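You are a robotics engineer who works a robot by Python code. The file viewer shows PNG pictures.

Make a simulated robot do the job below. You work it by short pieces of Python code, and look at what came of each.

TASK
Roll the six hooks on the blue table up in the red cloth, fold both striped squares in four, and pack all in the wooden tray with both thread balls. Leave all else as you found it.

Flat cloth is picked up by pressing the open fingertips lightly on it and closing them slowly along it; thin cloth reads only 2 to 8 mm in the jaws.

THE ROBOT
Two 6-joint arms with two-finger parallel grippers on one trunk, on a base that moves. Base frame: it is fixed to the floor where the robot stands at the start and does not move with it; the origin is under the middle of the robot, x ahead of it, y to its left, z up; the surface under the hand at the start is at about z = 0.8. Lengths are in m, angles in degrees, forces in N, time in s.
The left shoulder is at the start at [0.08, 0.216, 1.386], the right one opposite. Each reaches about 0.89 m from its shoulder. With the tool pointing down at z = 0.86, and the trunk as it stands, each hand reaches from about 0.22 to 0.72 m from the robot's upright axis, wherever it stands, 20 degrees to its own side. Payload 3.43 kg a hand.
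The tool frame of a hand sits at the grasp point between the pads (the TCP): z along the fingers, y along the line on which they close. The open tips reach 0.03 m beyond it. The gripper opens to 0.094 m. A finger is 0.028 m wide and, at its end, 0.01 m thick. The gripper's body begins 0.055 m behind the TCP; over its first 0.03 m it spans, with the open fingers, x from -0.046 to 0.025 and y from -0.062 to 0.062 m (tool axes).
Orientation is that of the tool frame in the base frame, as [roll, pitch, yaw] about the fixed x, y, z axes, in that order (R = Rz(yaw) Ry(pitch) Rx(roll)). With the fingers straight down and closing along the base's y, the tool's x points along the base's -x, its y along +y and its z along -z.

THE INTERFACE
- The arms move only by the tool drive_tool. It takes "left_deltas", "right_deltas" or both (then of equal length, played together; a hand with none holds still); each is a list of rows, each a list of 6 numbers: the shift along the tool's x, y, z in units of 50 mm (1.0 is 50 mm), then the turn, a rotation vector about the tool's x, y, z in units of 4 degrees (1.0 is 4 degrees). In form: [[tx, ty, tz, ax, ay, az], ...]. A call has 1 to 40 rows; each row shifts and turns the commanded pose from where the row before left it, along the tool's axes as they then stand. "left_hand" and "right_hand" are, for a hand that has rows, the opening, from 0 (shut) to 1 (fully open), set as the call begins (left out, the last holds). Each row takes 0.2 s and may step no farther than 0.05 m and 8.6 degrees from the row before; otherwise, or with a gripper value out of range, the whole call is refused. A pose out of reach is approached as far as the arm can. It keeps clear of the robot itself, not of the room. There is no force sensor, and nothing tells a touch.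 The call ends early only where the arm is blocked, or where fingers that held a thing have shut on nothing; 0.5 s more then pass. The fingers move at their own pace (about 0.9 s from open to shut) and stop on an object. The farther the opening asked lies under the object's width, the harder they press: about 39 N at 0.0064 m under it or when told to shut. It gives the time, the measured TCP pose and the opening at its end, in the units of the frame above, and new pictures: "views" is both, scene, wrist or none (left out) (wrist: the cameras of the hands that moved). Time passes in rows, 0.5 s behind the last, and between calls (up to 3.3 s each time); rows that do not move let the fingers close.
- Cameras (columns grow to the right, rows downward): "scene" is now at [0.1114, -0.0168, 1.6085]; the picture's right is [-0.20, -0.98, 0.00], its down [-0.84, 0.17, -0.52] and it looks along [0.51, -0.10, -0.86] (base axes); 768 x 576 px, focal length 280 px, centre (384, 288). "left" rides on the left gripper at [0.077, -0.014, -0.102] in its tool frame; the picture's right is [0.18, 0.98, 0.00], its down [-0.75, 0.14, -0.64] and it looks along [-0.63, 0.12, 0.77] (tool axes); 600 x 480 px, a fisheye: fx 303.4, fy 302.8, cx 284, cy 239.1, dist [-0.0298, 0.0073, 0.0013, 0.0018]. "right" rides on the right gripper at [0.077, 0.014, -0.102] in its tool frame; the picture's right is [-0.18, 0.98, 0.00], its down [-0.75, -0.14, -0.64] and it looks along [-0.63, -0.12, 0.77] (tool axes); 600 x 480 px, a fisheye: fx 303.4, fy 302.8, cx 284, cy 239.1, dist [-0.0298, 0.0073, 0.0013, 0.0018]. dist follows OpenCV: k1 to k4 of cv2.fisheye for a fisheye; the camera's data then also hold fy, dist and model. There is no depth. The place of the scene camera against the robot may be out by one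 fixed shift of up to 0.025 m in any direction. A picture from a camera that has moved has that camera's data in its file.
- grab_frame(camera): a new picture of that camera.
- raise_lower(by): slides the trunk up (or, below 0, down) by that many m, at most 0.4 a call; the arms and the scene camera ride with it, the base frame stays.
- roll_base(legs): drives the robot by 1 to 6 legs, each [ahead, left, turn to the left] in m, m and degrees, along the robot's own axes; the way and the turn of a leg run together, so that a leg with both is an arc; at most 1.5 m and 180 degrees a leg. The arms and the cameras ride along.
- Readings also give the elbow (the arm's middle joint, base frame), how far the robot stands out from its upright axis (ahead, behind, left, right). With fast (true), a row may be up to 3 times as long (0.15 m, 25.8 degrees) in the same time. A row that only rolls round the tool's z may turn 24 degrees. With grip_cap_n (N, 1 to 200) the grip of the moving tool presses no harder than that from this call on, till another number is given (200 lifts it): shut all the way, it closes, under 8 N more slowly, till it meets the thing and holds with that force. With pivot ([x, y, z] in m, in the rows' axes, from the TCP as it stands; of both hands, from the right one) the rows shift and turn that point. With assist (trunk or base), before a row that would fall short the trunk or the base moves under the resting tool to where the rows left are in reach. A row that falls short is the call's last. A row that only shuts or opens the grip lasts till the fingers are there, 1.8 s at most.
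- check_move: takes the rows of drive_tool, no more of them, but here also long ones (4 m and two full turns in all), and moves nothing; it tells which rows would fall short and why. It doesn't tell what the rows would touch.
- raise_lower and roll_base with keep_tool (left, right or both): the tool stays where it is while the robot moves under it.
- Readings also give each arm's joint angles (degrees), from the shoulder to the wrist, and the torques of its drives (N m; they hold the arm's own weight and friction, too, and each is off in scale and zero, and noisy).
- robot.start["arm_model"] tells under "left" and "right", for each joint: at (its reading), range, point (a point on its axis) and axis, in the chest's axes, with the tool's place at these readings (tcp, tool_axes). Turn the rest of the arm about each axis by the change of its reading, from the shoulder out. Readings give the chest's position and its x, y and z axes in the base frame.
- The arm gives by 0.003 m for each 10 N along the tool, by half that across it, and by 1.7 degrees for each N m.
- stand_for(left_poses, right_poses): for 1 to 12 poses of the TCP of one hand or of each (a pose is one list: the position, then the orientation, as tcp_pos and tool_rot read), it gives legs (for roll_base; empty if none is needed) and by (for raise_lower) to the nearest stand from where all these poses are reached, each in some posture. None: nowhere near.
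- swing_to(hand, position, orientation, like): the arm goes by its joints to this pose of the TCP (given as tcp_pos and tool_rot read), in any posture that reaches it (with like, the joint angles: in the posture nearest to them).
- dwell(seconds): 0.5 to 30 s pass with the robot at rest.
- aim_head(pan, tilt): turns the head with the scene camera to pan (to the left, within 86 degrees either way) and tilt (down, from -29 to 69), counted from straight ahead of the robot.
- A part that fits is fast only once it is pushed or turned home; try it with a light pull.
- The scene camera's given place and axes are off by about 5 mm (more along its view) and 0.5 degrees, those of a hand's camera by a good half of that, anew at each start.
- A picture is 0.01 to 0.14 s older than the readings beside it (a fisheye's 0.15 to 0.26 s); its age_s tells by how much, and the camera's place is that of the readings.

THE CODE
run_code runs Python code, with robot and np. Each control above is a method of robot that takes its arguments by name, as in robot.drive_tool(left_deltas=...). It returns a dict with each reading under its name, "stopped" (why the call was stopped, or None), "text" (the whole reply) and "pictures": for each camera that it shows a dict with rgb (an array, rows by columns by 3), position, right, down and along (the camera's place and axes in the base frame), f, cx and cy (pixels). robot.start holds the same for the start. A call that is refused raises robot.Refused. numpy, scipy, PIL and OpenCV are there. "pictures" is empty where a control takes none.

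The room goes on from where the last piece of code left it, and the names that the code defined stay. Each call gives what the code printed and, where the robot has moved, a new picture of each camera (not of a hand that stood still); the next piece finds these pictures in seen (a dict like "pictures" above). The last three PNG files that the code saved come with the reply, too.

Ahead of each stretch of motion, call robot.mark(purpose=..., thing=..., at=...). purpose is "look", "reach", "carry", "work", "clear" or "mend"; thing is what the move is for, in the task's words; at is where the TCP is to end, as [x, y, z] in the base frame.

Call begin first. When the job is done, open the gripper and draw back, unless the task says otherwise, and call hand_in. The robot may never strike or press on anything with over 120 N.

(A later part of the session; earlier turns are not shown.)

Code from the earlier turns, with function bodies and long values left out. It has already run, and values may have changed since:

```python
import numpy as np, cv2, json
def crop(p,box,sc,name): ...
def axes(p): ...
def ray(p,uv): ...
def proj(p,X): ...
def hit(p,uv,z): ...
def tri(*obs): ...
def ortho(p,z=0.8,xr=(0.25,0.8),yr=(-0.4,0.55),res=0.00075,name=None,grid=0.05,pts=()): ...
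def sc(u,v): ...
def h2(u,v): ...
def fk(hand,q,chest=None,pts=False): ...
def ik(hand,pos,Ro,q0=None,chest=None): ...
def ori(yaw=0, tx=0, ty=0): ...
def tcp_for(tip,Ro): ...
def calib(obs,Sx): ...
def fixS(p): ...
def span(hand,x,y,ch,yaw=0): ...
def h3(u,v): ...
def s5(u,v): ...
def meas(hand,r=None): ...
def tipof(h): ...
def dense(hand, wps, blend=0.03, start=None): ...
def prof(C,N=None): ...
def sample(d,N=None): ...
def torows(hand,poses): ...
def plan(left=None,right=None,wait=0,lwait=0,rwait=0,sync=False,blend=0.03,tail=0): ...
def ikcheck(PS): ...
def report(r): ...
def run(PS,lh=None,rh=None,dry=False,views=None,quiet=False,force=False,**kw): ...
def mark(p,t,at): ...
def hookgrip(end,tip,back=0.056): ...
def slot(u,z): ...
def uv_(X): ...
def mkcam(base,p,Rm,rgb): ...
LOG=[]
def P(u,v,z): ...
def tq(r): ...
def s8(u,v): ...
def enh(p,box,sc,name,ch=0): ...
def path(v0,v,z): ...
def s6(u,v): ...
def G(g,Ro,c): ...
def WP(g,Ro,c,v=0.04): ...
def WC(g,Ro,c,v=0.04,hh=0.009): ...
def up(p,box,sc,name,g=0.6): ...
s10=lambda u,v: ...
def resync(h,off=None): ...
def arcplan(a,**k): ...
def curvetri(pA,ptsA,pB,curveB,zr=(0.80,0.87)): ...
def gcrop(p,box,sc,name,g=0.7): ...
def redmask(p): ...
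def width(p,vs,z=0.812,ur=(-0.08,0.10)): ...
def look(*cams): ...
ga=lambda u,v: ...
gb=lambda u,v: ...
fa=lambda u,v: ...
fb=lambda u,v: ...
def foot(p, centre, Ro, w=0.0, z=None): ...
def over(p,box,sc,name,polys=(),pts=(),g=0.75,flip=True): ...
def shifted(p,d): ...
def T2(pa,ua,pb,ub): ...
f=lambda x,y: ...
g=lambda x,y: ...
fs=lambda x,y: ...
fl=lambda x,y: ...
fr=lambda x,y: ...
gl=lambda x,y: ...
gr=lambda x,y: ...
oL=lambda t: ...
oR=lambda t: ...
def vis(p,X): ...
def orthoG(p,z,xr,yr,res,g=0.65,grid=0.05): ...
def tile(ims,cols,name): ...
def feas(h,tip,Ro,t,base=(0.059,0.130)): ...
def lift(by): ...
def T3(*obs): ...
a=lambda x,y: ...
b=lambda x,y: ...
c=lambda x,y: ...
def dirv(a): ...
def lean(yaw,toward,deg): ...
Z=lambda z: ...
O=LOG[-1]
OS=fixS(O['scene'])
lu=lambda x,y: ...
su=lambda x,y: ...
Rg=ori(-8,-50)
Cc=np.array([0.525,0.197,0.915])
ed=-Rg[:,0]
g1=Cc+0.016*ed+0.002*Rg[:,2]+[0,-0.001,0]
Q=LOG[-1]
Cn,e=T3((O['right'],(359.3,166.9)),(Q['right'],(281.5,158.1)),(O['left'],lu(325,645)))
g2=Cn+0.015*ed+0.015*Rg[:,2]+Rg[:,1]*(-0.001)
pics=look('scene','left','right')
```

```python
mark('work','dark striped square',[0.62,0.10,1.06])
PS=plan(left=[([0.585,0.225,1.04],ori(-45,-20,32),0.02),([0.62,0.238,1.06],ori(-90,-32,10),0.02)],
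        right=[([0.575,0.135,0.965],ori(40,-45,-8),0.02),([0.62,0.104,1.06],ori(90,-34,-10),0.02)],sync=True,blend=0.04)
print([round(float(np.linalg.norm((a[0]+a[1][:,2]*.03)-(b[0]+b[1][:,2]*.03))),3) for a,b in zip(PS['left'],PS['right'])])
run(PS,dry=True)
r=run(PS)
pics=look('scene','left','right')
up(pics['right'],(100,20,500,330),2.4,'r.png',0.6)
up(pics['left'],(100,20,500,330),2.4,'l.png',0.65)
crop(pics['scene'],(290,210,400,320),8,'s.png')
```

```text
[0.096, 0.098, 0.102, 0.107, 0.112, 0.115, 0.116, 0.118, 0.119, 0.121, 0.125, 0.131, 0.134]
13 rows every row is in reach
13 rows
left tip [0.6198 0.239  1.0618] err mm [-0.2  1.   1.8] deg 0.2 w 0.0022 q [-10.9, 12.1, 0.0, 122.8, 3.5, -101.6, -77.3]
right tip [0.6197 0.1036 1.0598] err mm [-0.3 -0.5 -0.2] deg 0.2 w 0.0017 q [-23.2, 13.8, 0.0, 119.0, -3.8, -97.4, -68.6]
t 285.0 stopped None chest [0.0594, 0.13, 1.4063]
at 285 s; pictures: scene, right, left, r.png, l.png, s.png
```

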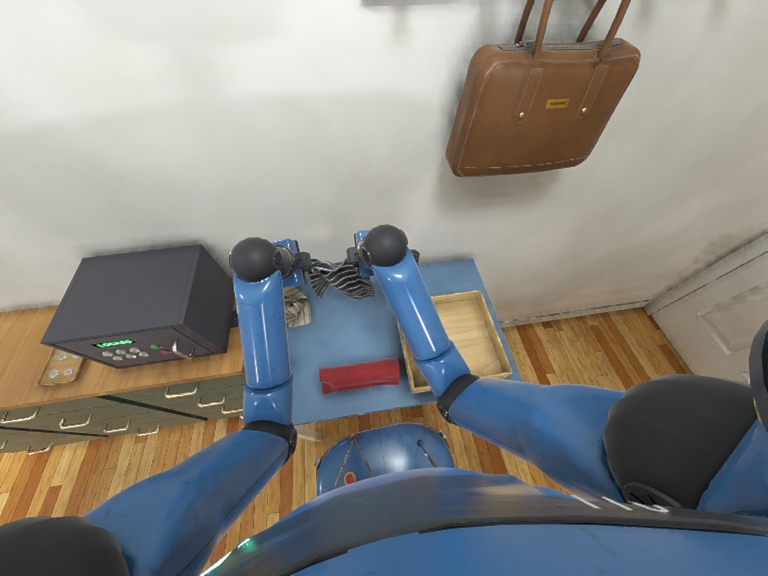

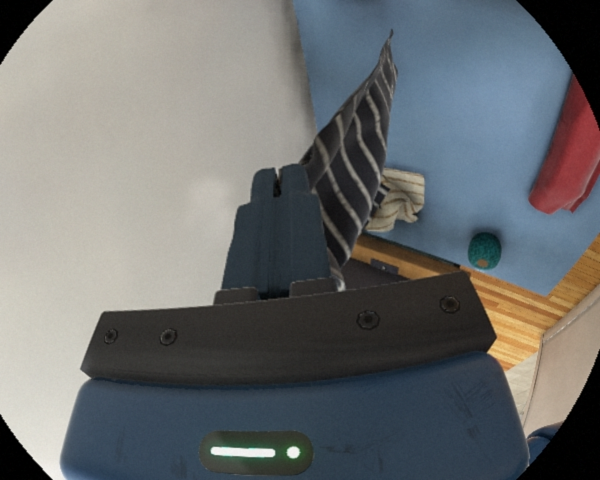

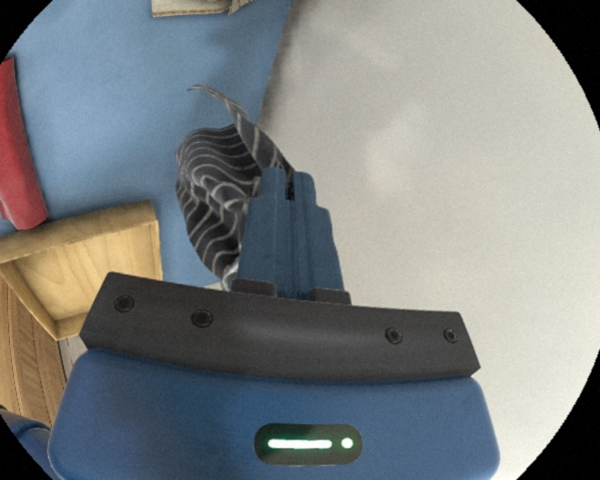

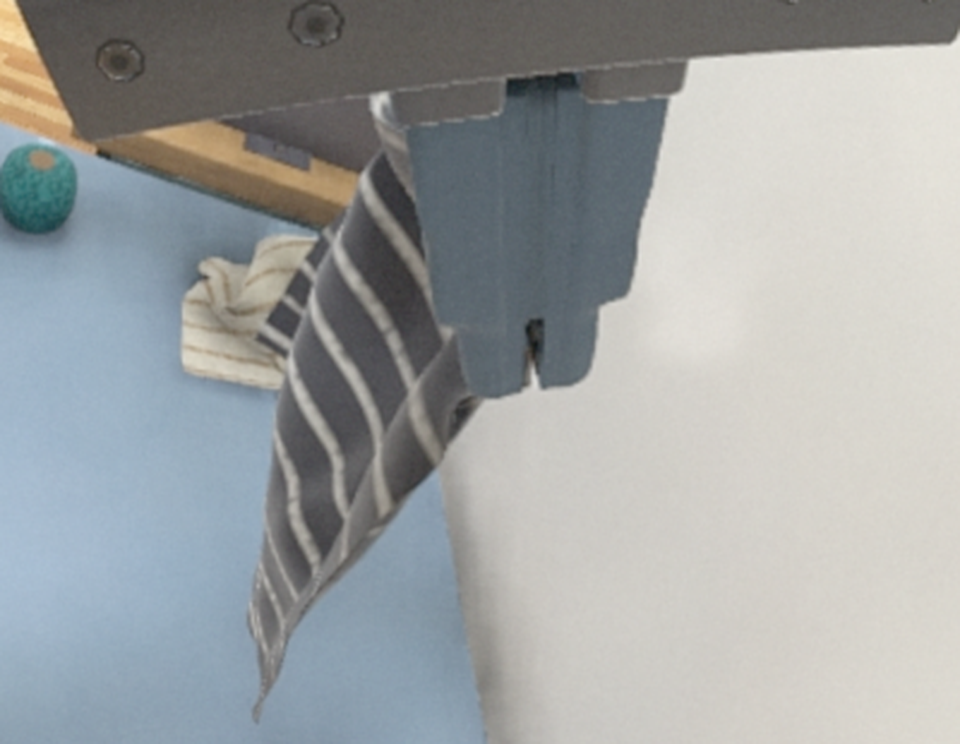

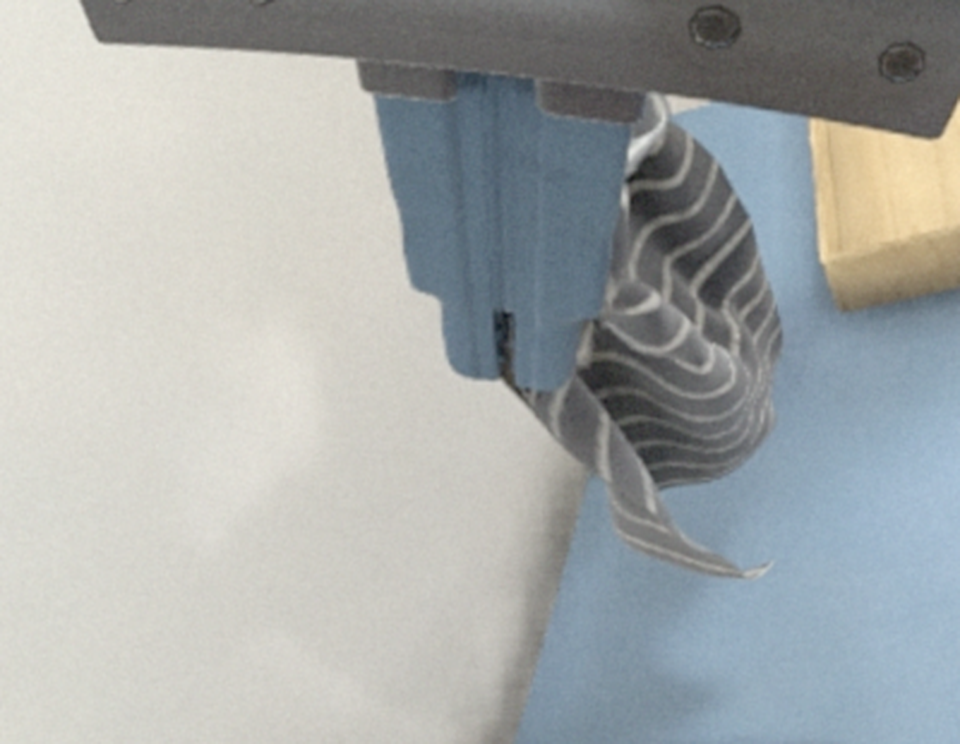

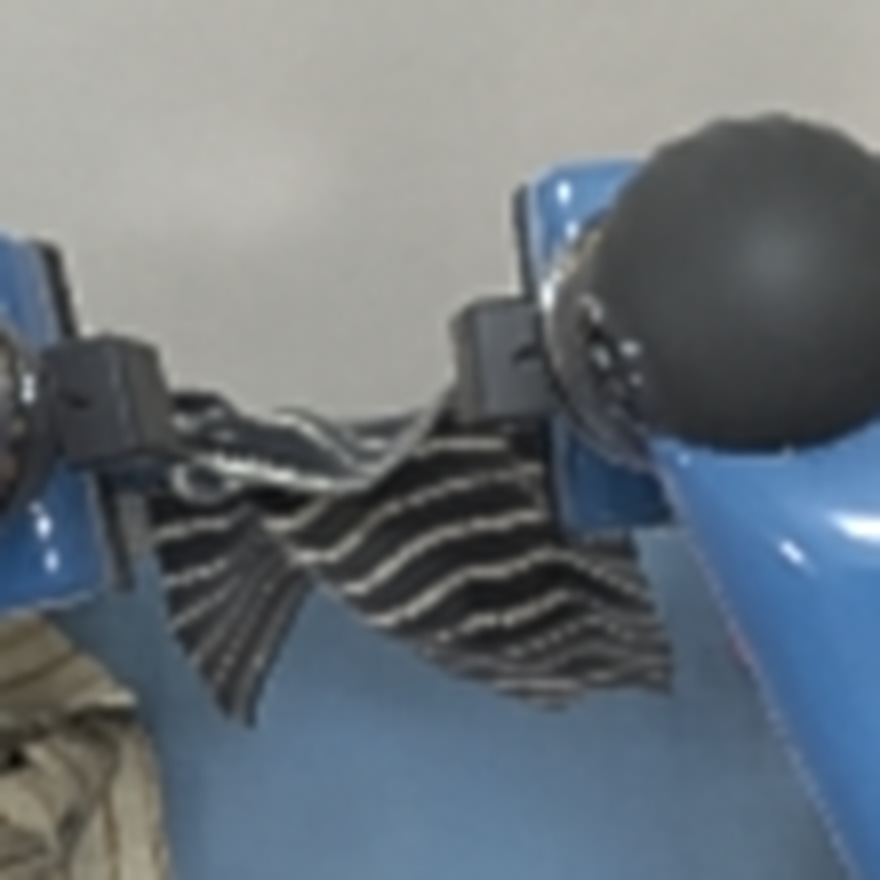

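```python
mark('work','dark striped square',[0.63,0.075,1.06])
PS=plan(left=[([0.63,0.265,1.06],ori(-90,-32,2),0.008)],right=[([0.63,0.075,1.06],ori(90,-34,-2),0.008)],sync=True)
r=run(PS)
pics=look('scene','left','right')
up(pics['right'],(100,20,500,330),2.4,'r.png',0.6)
up(pics['left'],(100,20,500,330),2.4,'l.png',0.65)
crop(pics['scene'],(290,210,400,320),8,'s.png')
```

```text
5 rows
left tip [0.6296 0.2657 1.061 ] err mm [-0.3  0.7  1.1] deg 0.2 w 0.0022 q [-11.2, 13.7, 0.0, 121.1, -4.1, -103.0, -80.8]
right tip [0.6301 0.0754 1.0592] err mm [ 0.1  0.5 -0.9] deg 0.2 w 0.0017 q [-23.2, 15.2, 0.0, 117.3, -11.2, -99.7, -71.8]
t 286.8 stopped None chest [0.0596, 0.1302, 1.4063]
at 287 s; pictures: scene, right, left, r.png, l.png, s.png
```

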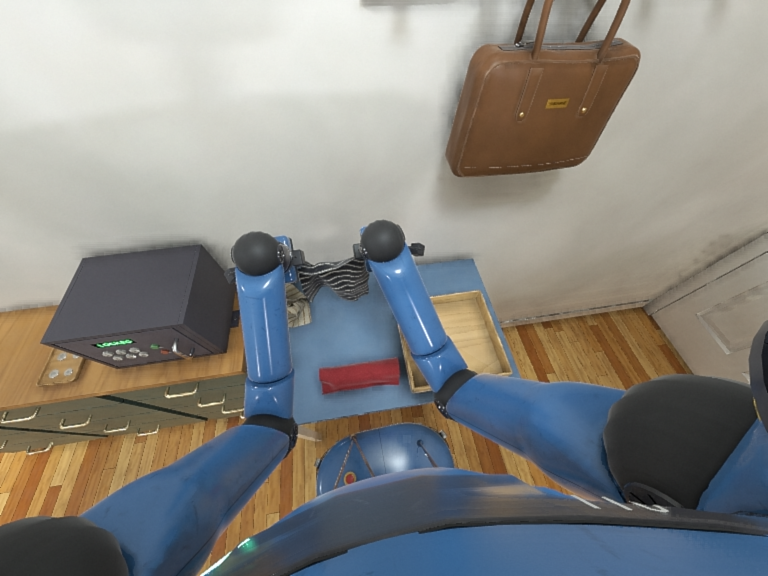

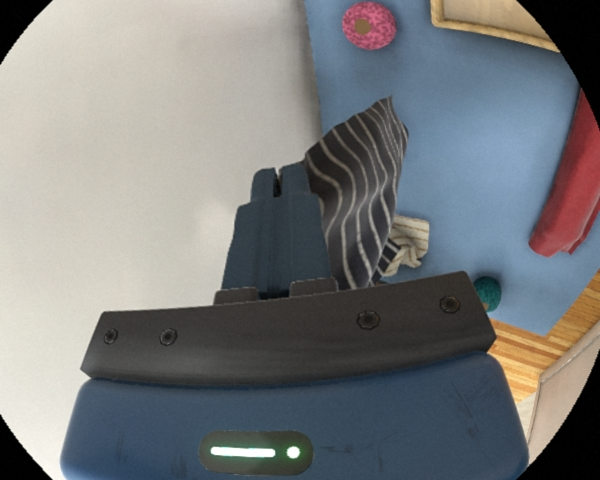

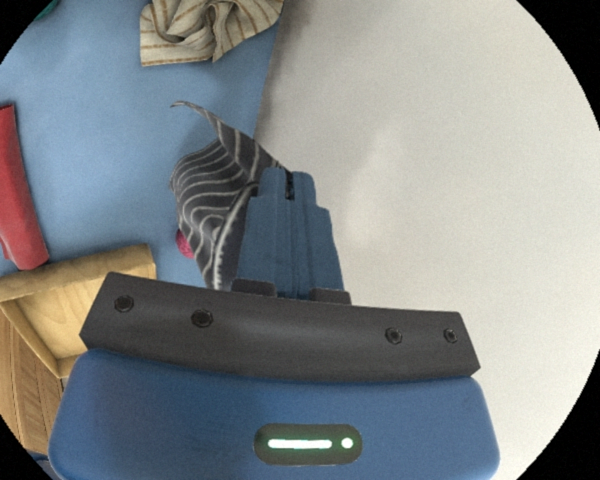

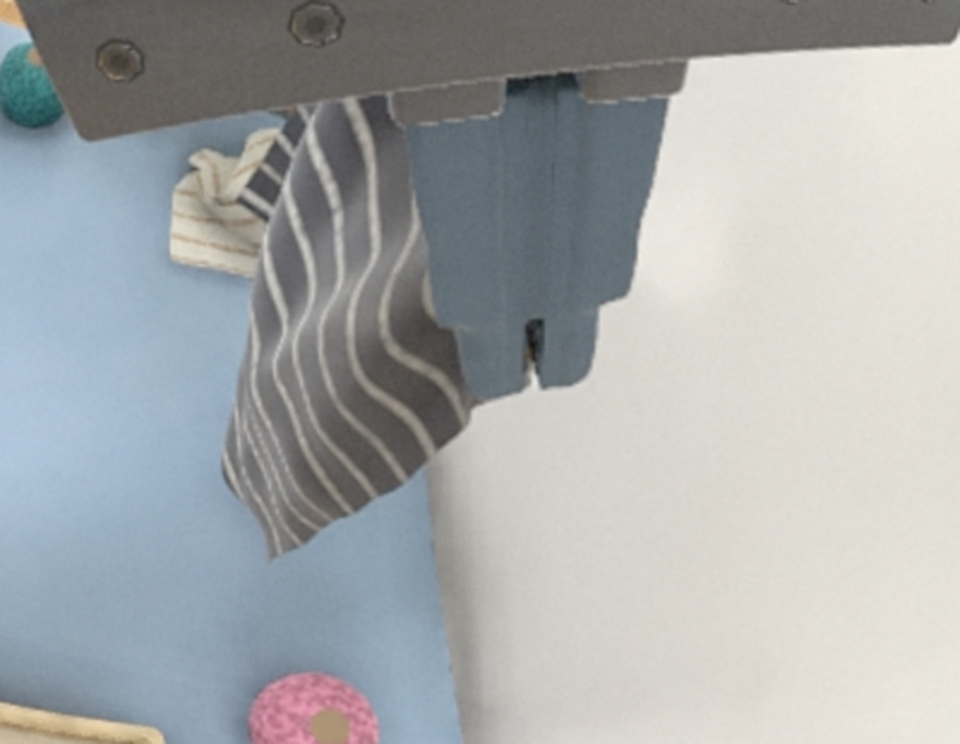

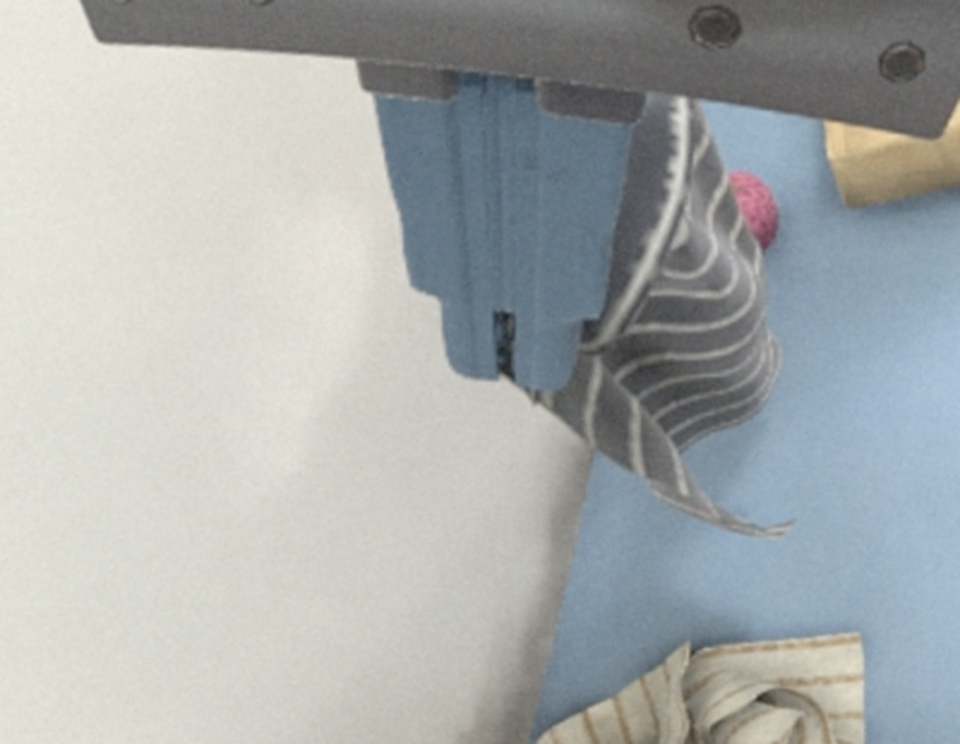

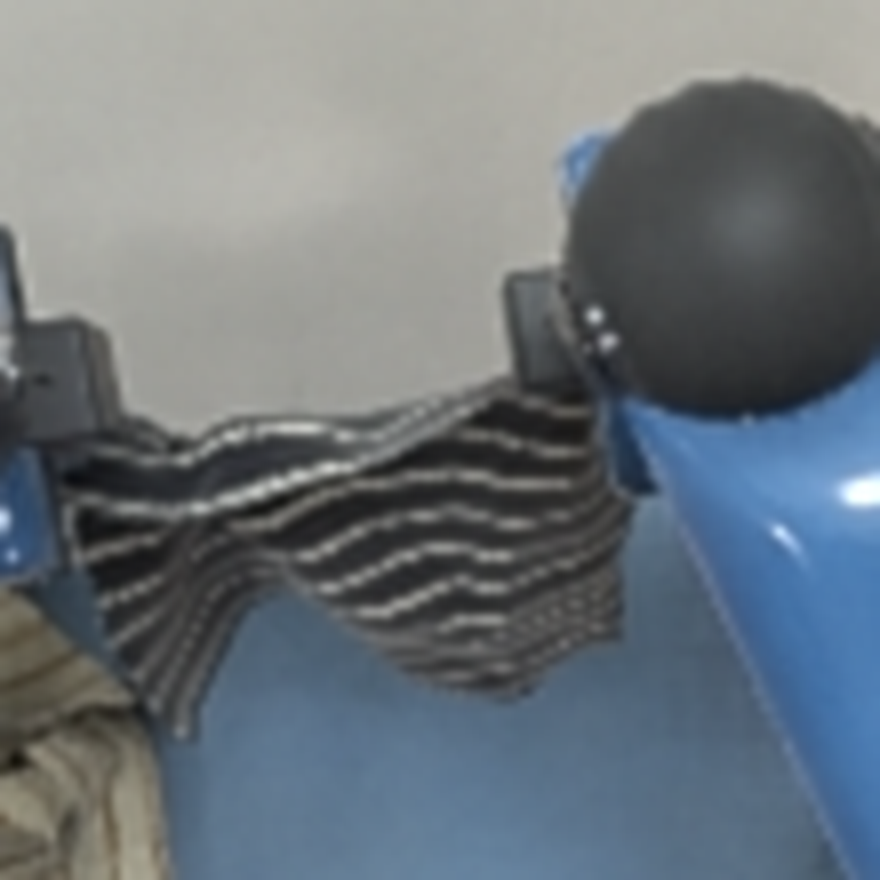

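```python
U=LOG[-1];US=fixS(U['scene'])
up(U['right'],(290,80,440,300),4.4,'r.png',0.6)
up(U['left'],(150,80,310,300),4.4,'l.png',0.6)
su=lambda x,y:(290+x/8-.5,210+y/8-.5)
print('B',T3((U['left'],(169.5,106.5)),(US,su(185,740))))
print('Rtip',T3((U['right'],(390,96)),(US,su(622,640))))
print('Rtip2',T3((U['right'],(390,96)),(US,su(515,700))))
print('Rtip3',T3((U['right'],(409,133)),(US,su(515,700))))
```

```text
B (array([0.6096, 0.2574, 0.8977]), array([1.1, 1.1]))
Rtip (array([0.6361, 0.0864, 0.8646]), array([4.2, 4.2]))
Rtip2 (array([0.6772, 0.1278, 0.7485]), array([12.2, 12.2]))
Rtip3 (array([0.6206, 0.1311, 0.856 ]), array([6.3, 6.3]))
at 287 s; pictures: r.png, l.png
```

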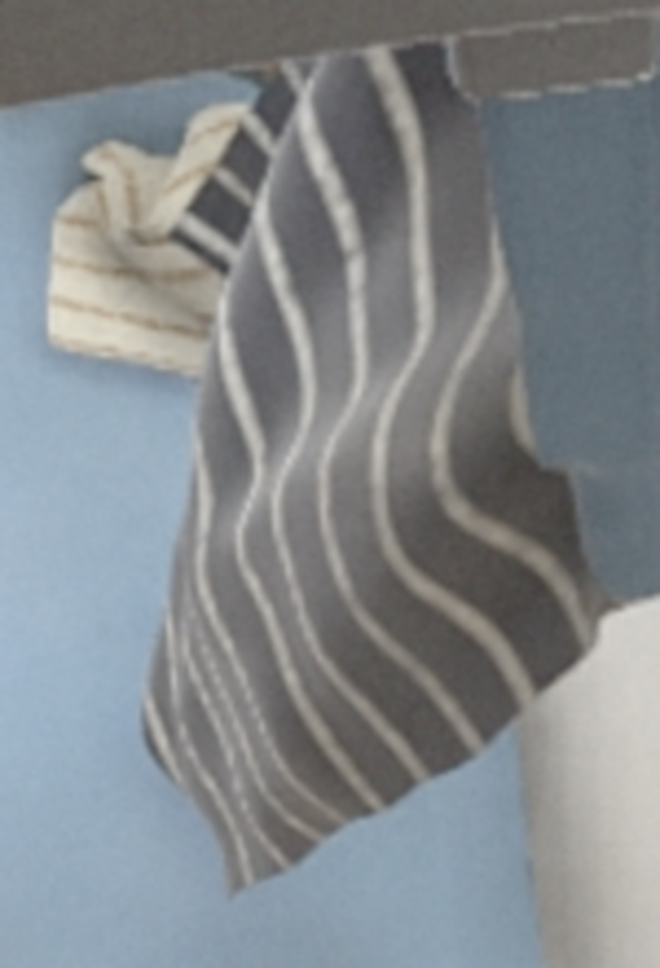

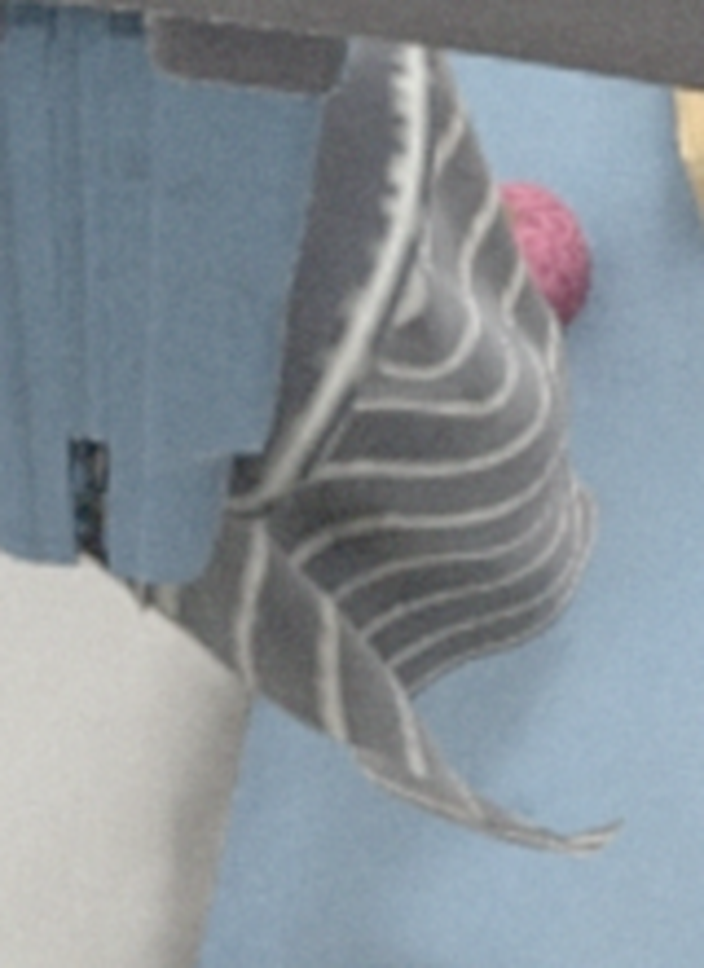

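```python
mark('work','dark striped square',[0.478,0.063,0.808])
yl,yr=0.254,0.064
PS=plan(left=[([0.70,yl+.004,1.04],ori(-90,-32),0.025),([0.735,yl,0.995],ori(-90,-30),0.02),([0.725,yl,0.966],ori(-90,-28),0.016),([0.665,yl,0.945],ori(-90,-26),0.018),([0.545,yl,0.826],ori(-90,-12),0.02),([0.517,yl,0.806],ori(-90,-3),0.012)],
        right=[([0.70,yr+.004,1.058],ori(90,-34),0.025),([0.735,yr,1.03],ori(90,-34),0.02),([0.725,yr,1.003],ori(90,-34),0.016),([0.662,yr,0.979],ori(90,-34),0.018),([0.512,yr,0.832],ori(90,-30),0.02),([0.478,yr,0.809],ori(90,-30),0.012)],sync=True,blend=0.02)
for a,b in zip(PS['left'],PS['right']):
    a=a[0]+a[1][:,2]*.03;b=b[0]+b[1][:,2]*.03;print(np.round(a,3),np.round(b,3),round(float(np.linalg.norm(a-b)),3))
run(PS,dry=True)
```

```text
[0.641 0.264 1.057] [0.642 0.074 1.06 ] 0.19
[0.662 0.262 1.051] [0.666 0.071 1.059] 0.191
[0.683 0.26  1.045] [0.69  0.069 1.058] 0.191
[0.702 0.258 1.035] [0.709 0.067 1.05 ] 0.192
[0.714 0.256 1.022] [0.724 0.065 1.038] 0.192
[0.725 0.255 1.008] [0.731 0.064 1.023] 0.192
[0.731 0.254 0.993] [0.726 0.064 1.008] 0.191
[0.729 0.254 0.979] [0.712 0.064 0.999] 0.192
[0.721 0.254 0.967] [0.696 0.064 0.992] 0.193
[0.707 0.254 0.96 ] [0.68  0.064 0.986] 0.194
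[0.692 0.254 0.954] [0.664 0.064 0.978] 0.193
[0.677 0.254 0.949] [0.649 0.064 0.967] 0.193
[0.663 0.254 0.941] [0.636 0.064 0.953] 0.192
[0.649 0.254 0.929] [0.622 0.064 0.94 ] 0.192
[0.636 0.254 0.917] [0.608 0.064 0.926] 0.192
[0.624 0.254 0.904] [0.594 0.064 0.912] 0.192
[0.611 0.254 0.892] [0.58  0.064 0.899] 0.193
[0.599 0.254 0.879] [0.567 0.064 0.885] 0.193
[0.586 0.254 0.867] [0.553 0.064 0.872] 0.193
[0.573 0.254 0.854] [0.539 0.064 0.858] 0.193
[0.561 0.254 0.842] [0.525 0.064 0.845] 0.193
[0.548 0.254 0.829] [0.511 0.064 0.832] 0.194
[0.539 0.254 0.822] [0.502 0.064 0.825] 0.194
[0.53  0.254 0.815] [0.492 0.064 0.819] 0.194
[0.521 0.254 0.809] [0.483 0.064 0.812] 0.194
[0.517 0.254 0.806] [0.478 0.064 0.809] 0.194
26 rows every row is in reach
at 288 s; pictures: scene
```

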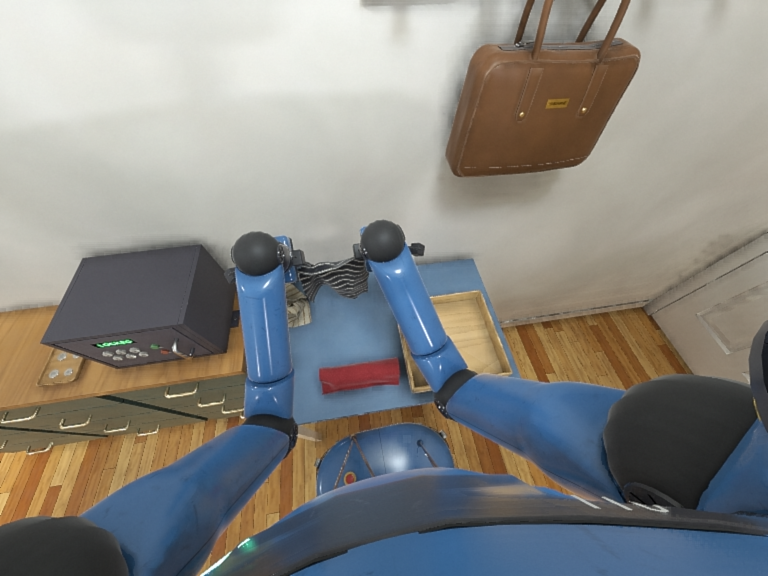

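```python
PSa={h:v[:17] for h,v in PS.items()};PSb={h:v[17:] for h,v in PS.items()}
r=run(PSa)
pics=look('scene','left','right')
up(pics['right'],(100,20,500,330),2.4,'r.png',0.6)
up(pics['left'],(100,20,500,330),2.4,'l.png',0.65)
ortho(fixS(pics['scene']),0.805,(0.42,0.80),(-0.03,0.37),0.0004,'s.png');
```

```text
17 rows
left tip [0.6103 0.2552 0.8927] err mm [-0.9  1.2  1.1] deg 0.2 w 0.0022 q [-13.0, 8.3, 0.0, 99.4, -4.3, -88.5, -77.7]
right tip [0.5803 0.0646 0.8987] err mm [-0.1  0.4 -0.3] deg 0.3 w 0.0017 q [-25.2, -0.3, 0.0, 106.7, -13.0, -77.2, -65.3]
t 292.4 stopped None chest [0.059, 0.1301, 1.4063]
at 293 s; pictures: scene, right, left, r.png, l.png, s.png
```

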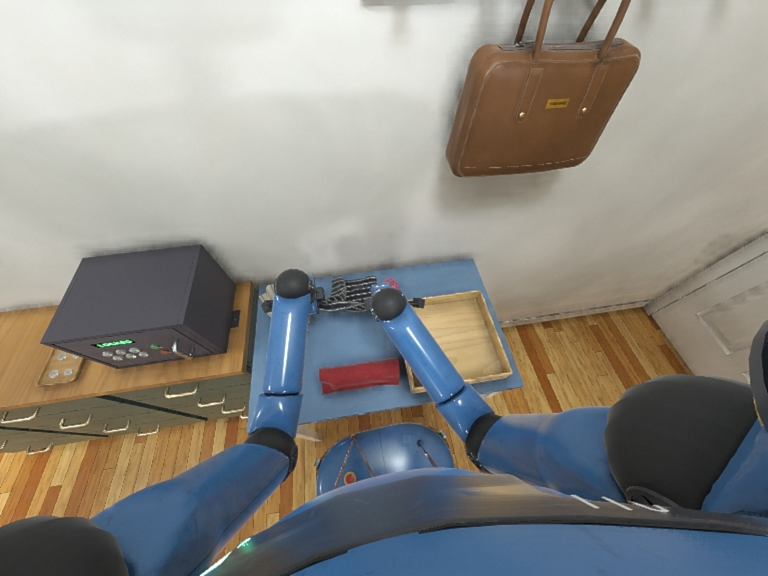

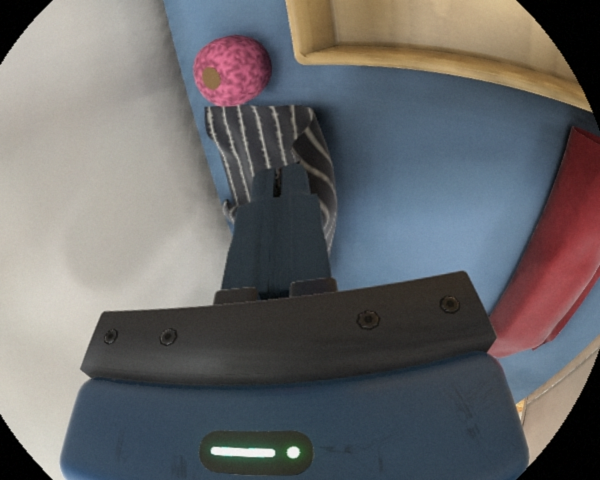

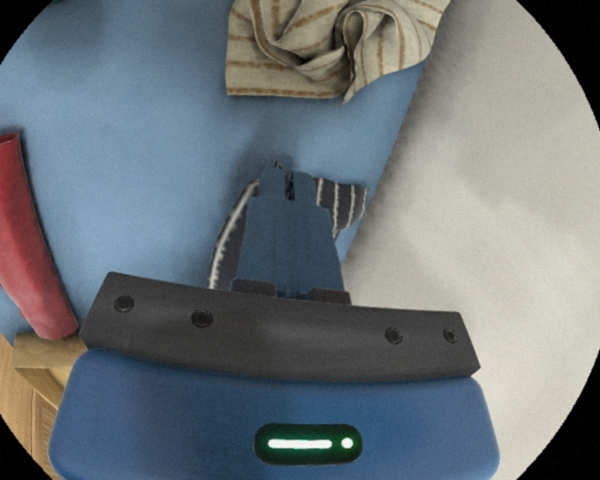

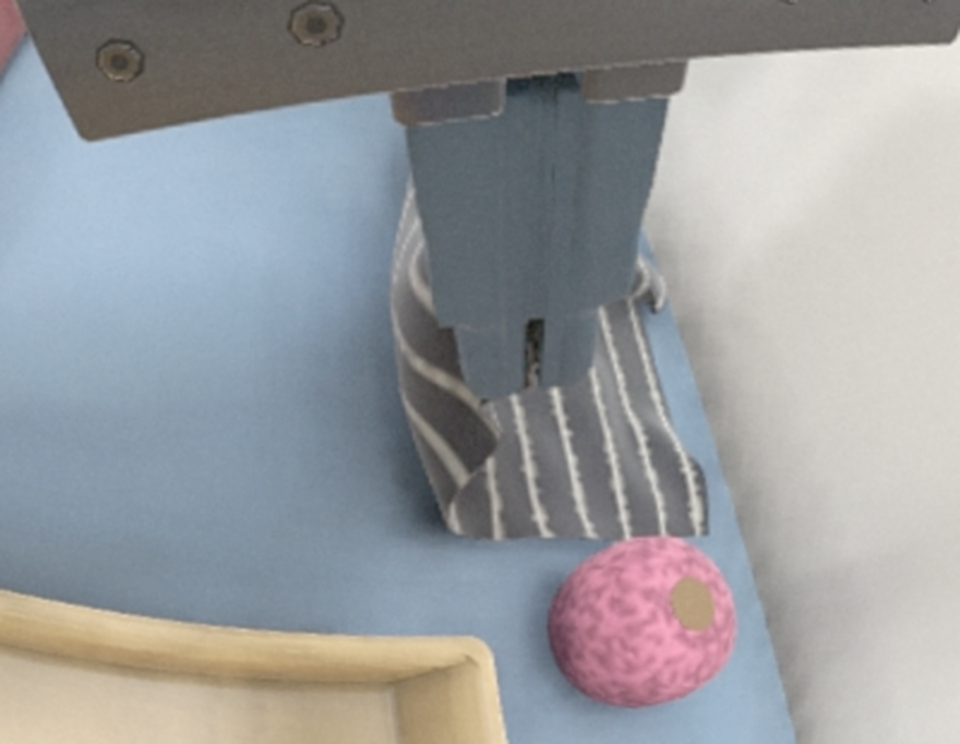

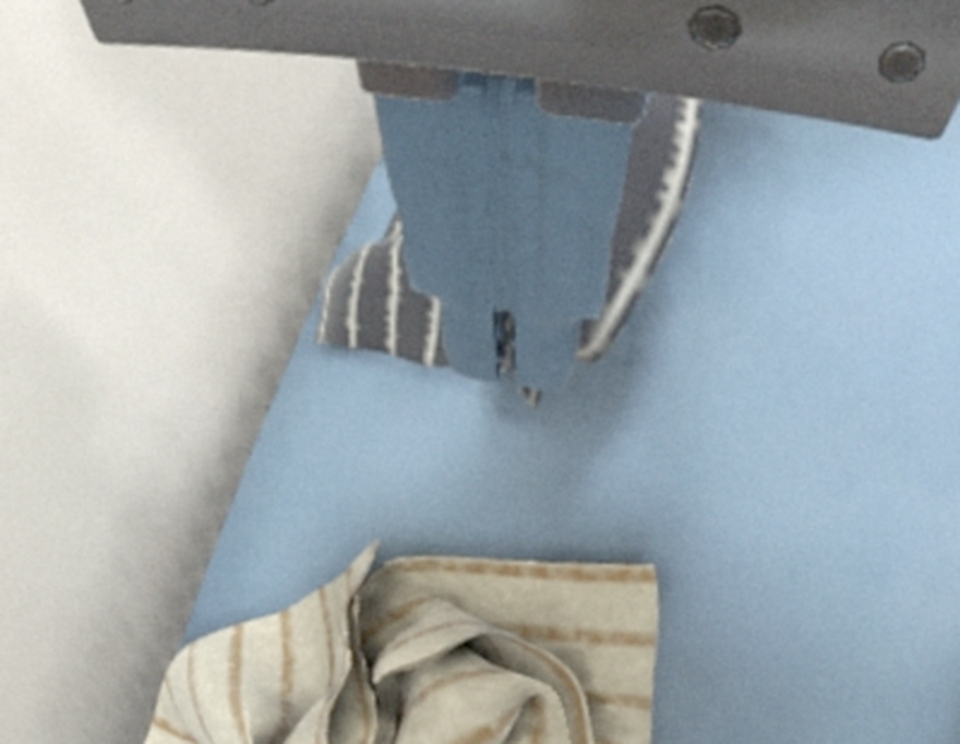

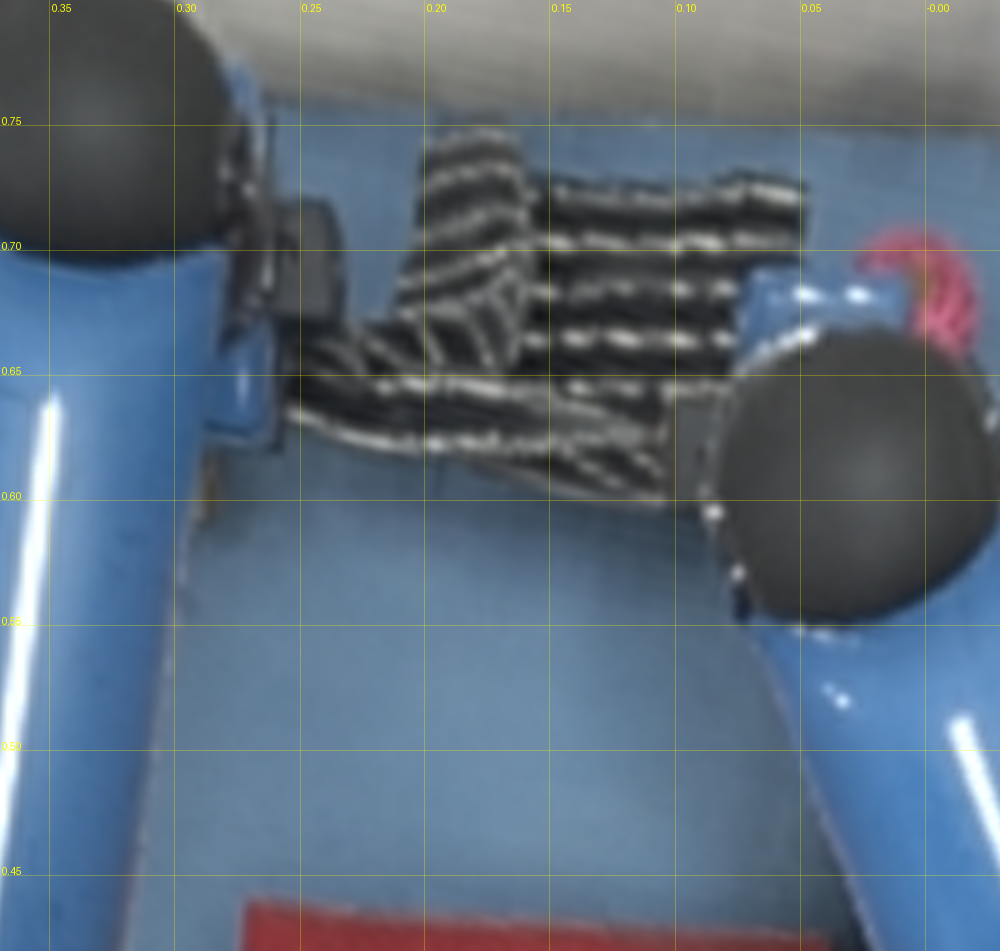

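```python
r=run(PSb)
pics=look('scene','left','right')
up(pics['right'],(60,20,460,330),2.4,'r.png',0.6)
up(pics['left'],(140,20,540,330),2.4,'l.png',0.65)
ortho(fixS(pics['scene']),0.805,(0.42,0.80),(-0.03,0.37),0.0004,'s.png');
```

```text
9 rows
left tip [0.517  0.2546 0.808 ] err mm [-0.   0.4  2. ] deg 0.3 w 0.0022 q [-14.2, 3.2, 0.0, 92.8, -1.0, -93.1, -75.8]
right tip [0.4785 0.0644 0.8096] err mm [0.3 0.4 0.5] deg 0.4 w 0.0017 q [-34.2, -13.9, 0.0, 104.6, -18.1, -65.9, -51.8]
t 294.9 stopped None chest [0.0592, 0.1298, 1.4064]
at 295 s; pictures: scene, right, left, r.png, l.png, s.png
```

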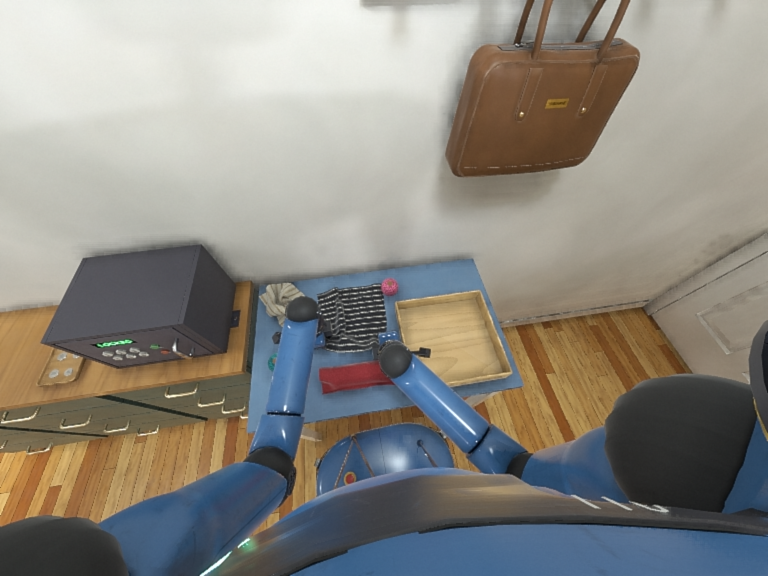

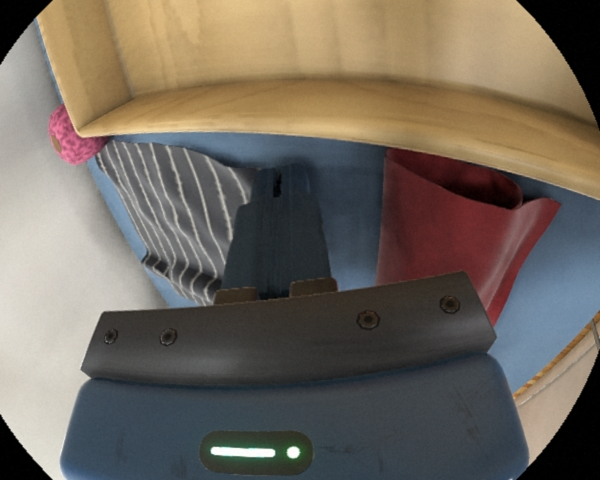

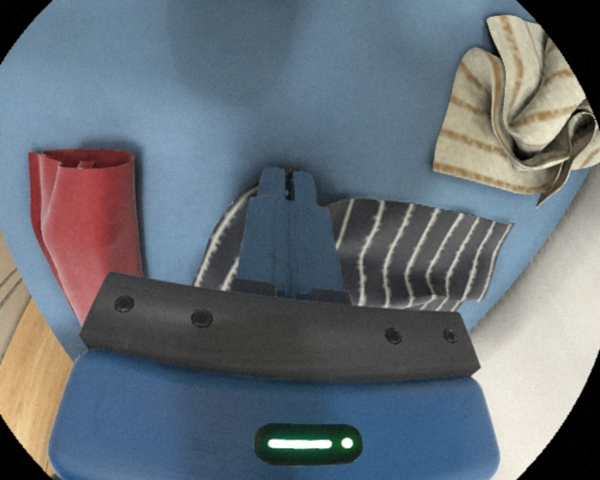

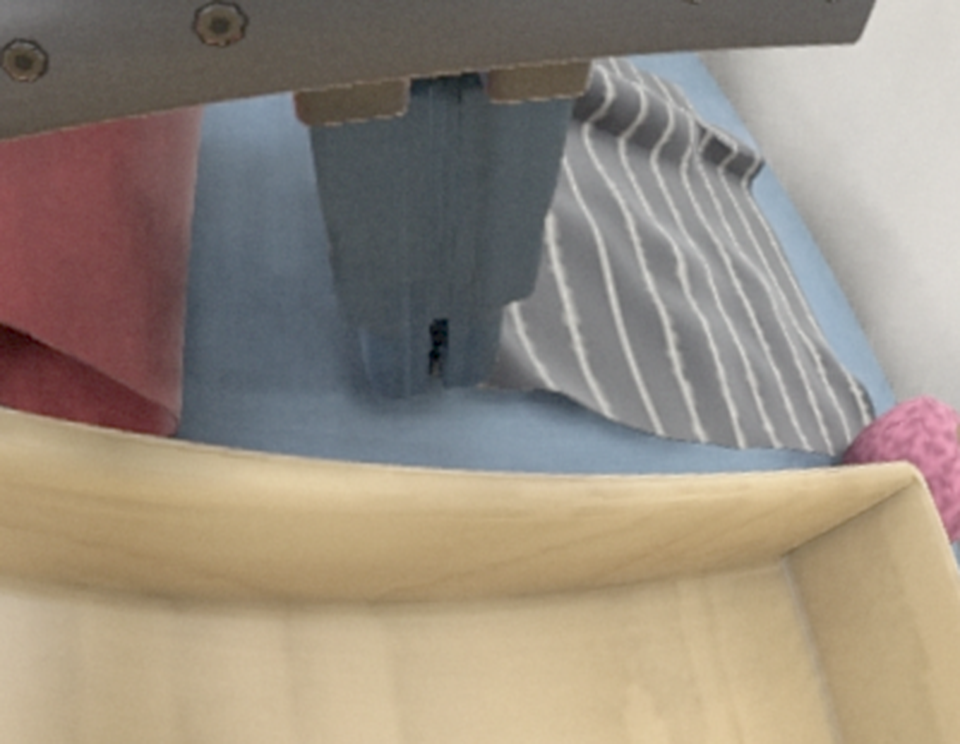

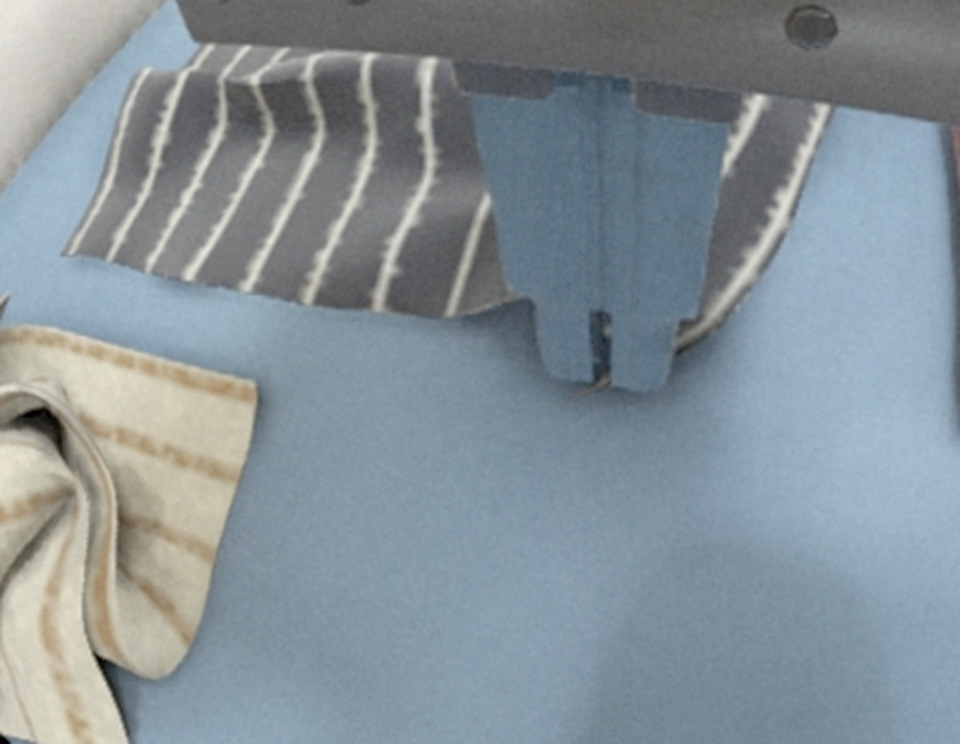

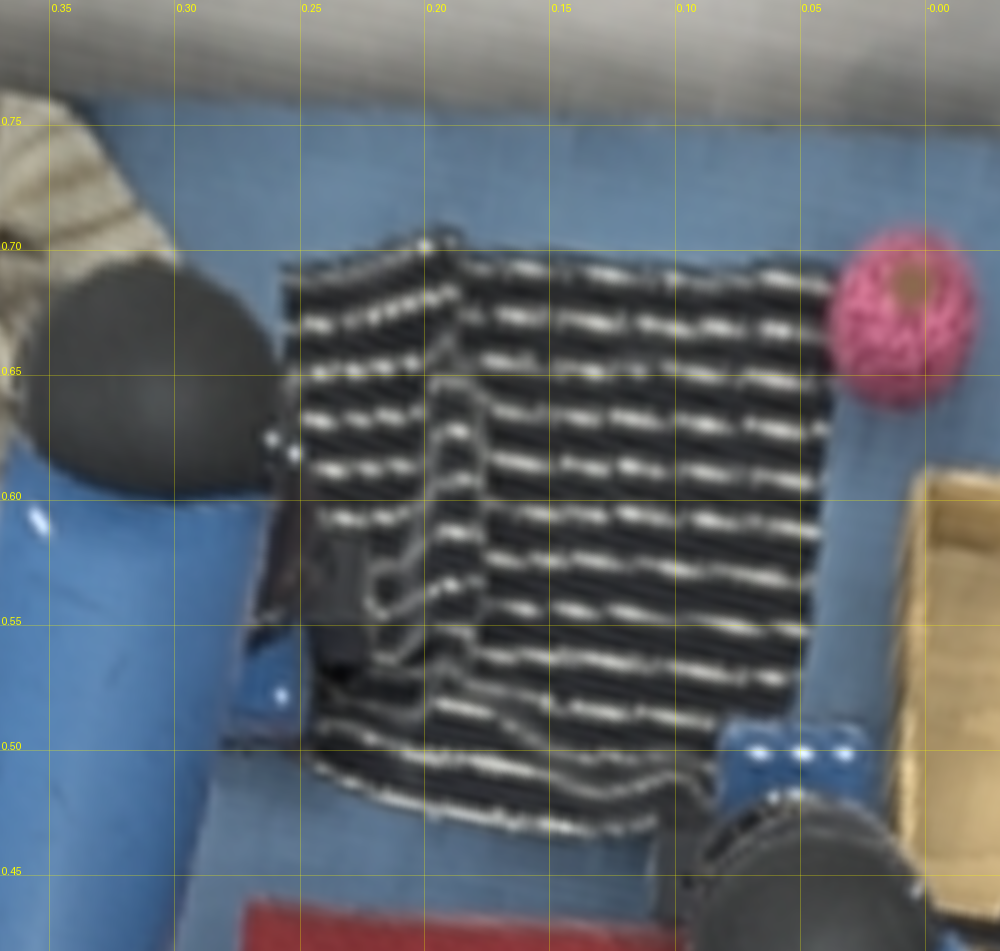

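```python
mark('work','dark striped square',[0.494,0.254,0.80])
V=ori(-90)
run(plan(left=[([0.517,0.254,0.8005],V,0.004)]),quiet=True)
r=run(plan(left=[([0.494,0.254,0.8005],V,0.008)],tail=1),lh=0.046)
r=run(plan(left=[([0.487,0.254,0.832],V,0.018)]))
pics=look('scene','left')
up(pics['left'],(140,60,540,330),2.4,'l.png',0.65)
ortho(fixS(pics['scene']),0.805,(0.42,0.80),(-0.03,0.37),0.0004,'s.png');
```

```text
5 rows
left tip [0.494  0.2551 0.8019] err mm [0.1 1.  1.4] deg 0.2 w 0.0459 q [-14.4, 1.6, 0.0, 93.6, -0.1, -95.3, -75.5]
right tip [0.4783 0.0645 0.8097] err mm [0.2 0.5 0.6] deg 0.3 w 0.0017 q [-34.2, -13.9, 0.0, 104.6, -18.1, -65.9, -51.8]
t 297.4 stopped None chest [0.0592, 0.13, 1.4063]
3 rows
left tip [0.4863 0.2548 0.8332] err mm [-0.6  0.7  1.2] deg 0.2 w 0.0456 q [-14.7, 0.6, 0.0, 100.4, -0.1, -101.1, -75.2]
right tip [0.4783 0.0645 0.8096] err mm [0.2 0.5 0.5] deg 0.3 w 0.0017 q [-34.2, -13.9, 0.0, 104.6, -18.1, -65.9, -51.8]
t 298.5 stopped None chest [0.0592, 0.1301, 1.4063]
at 298 s; pictures: scene, left, l.png, s.png
```

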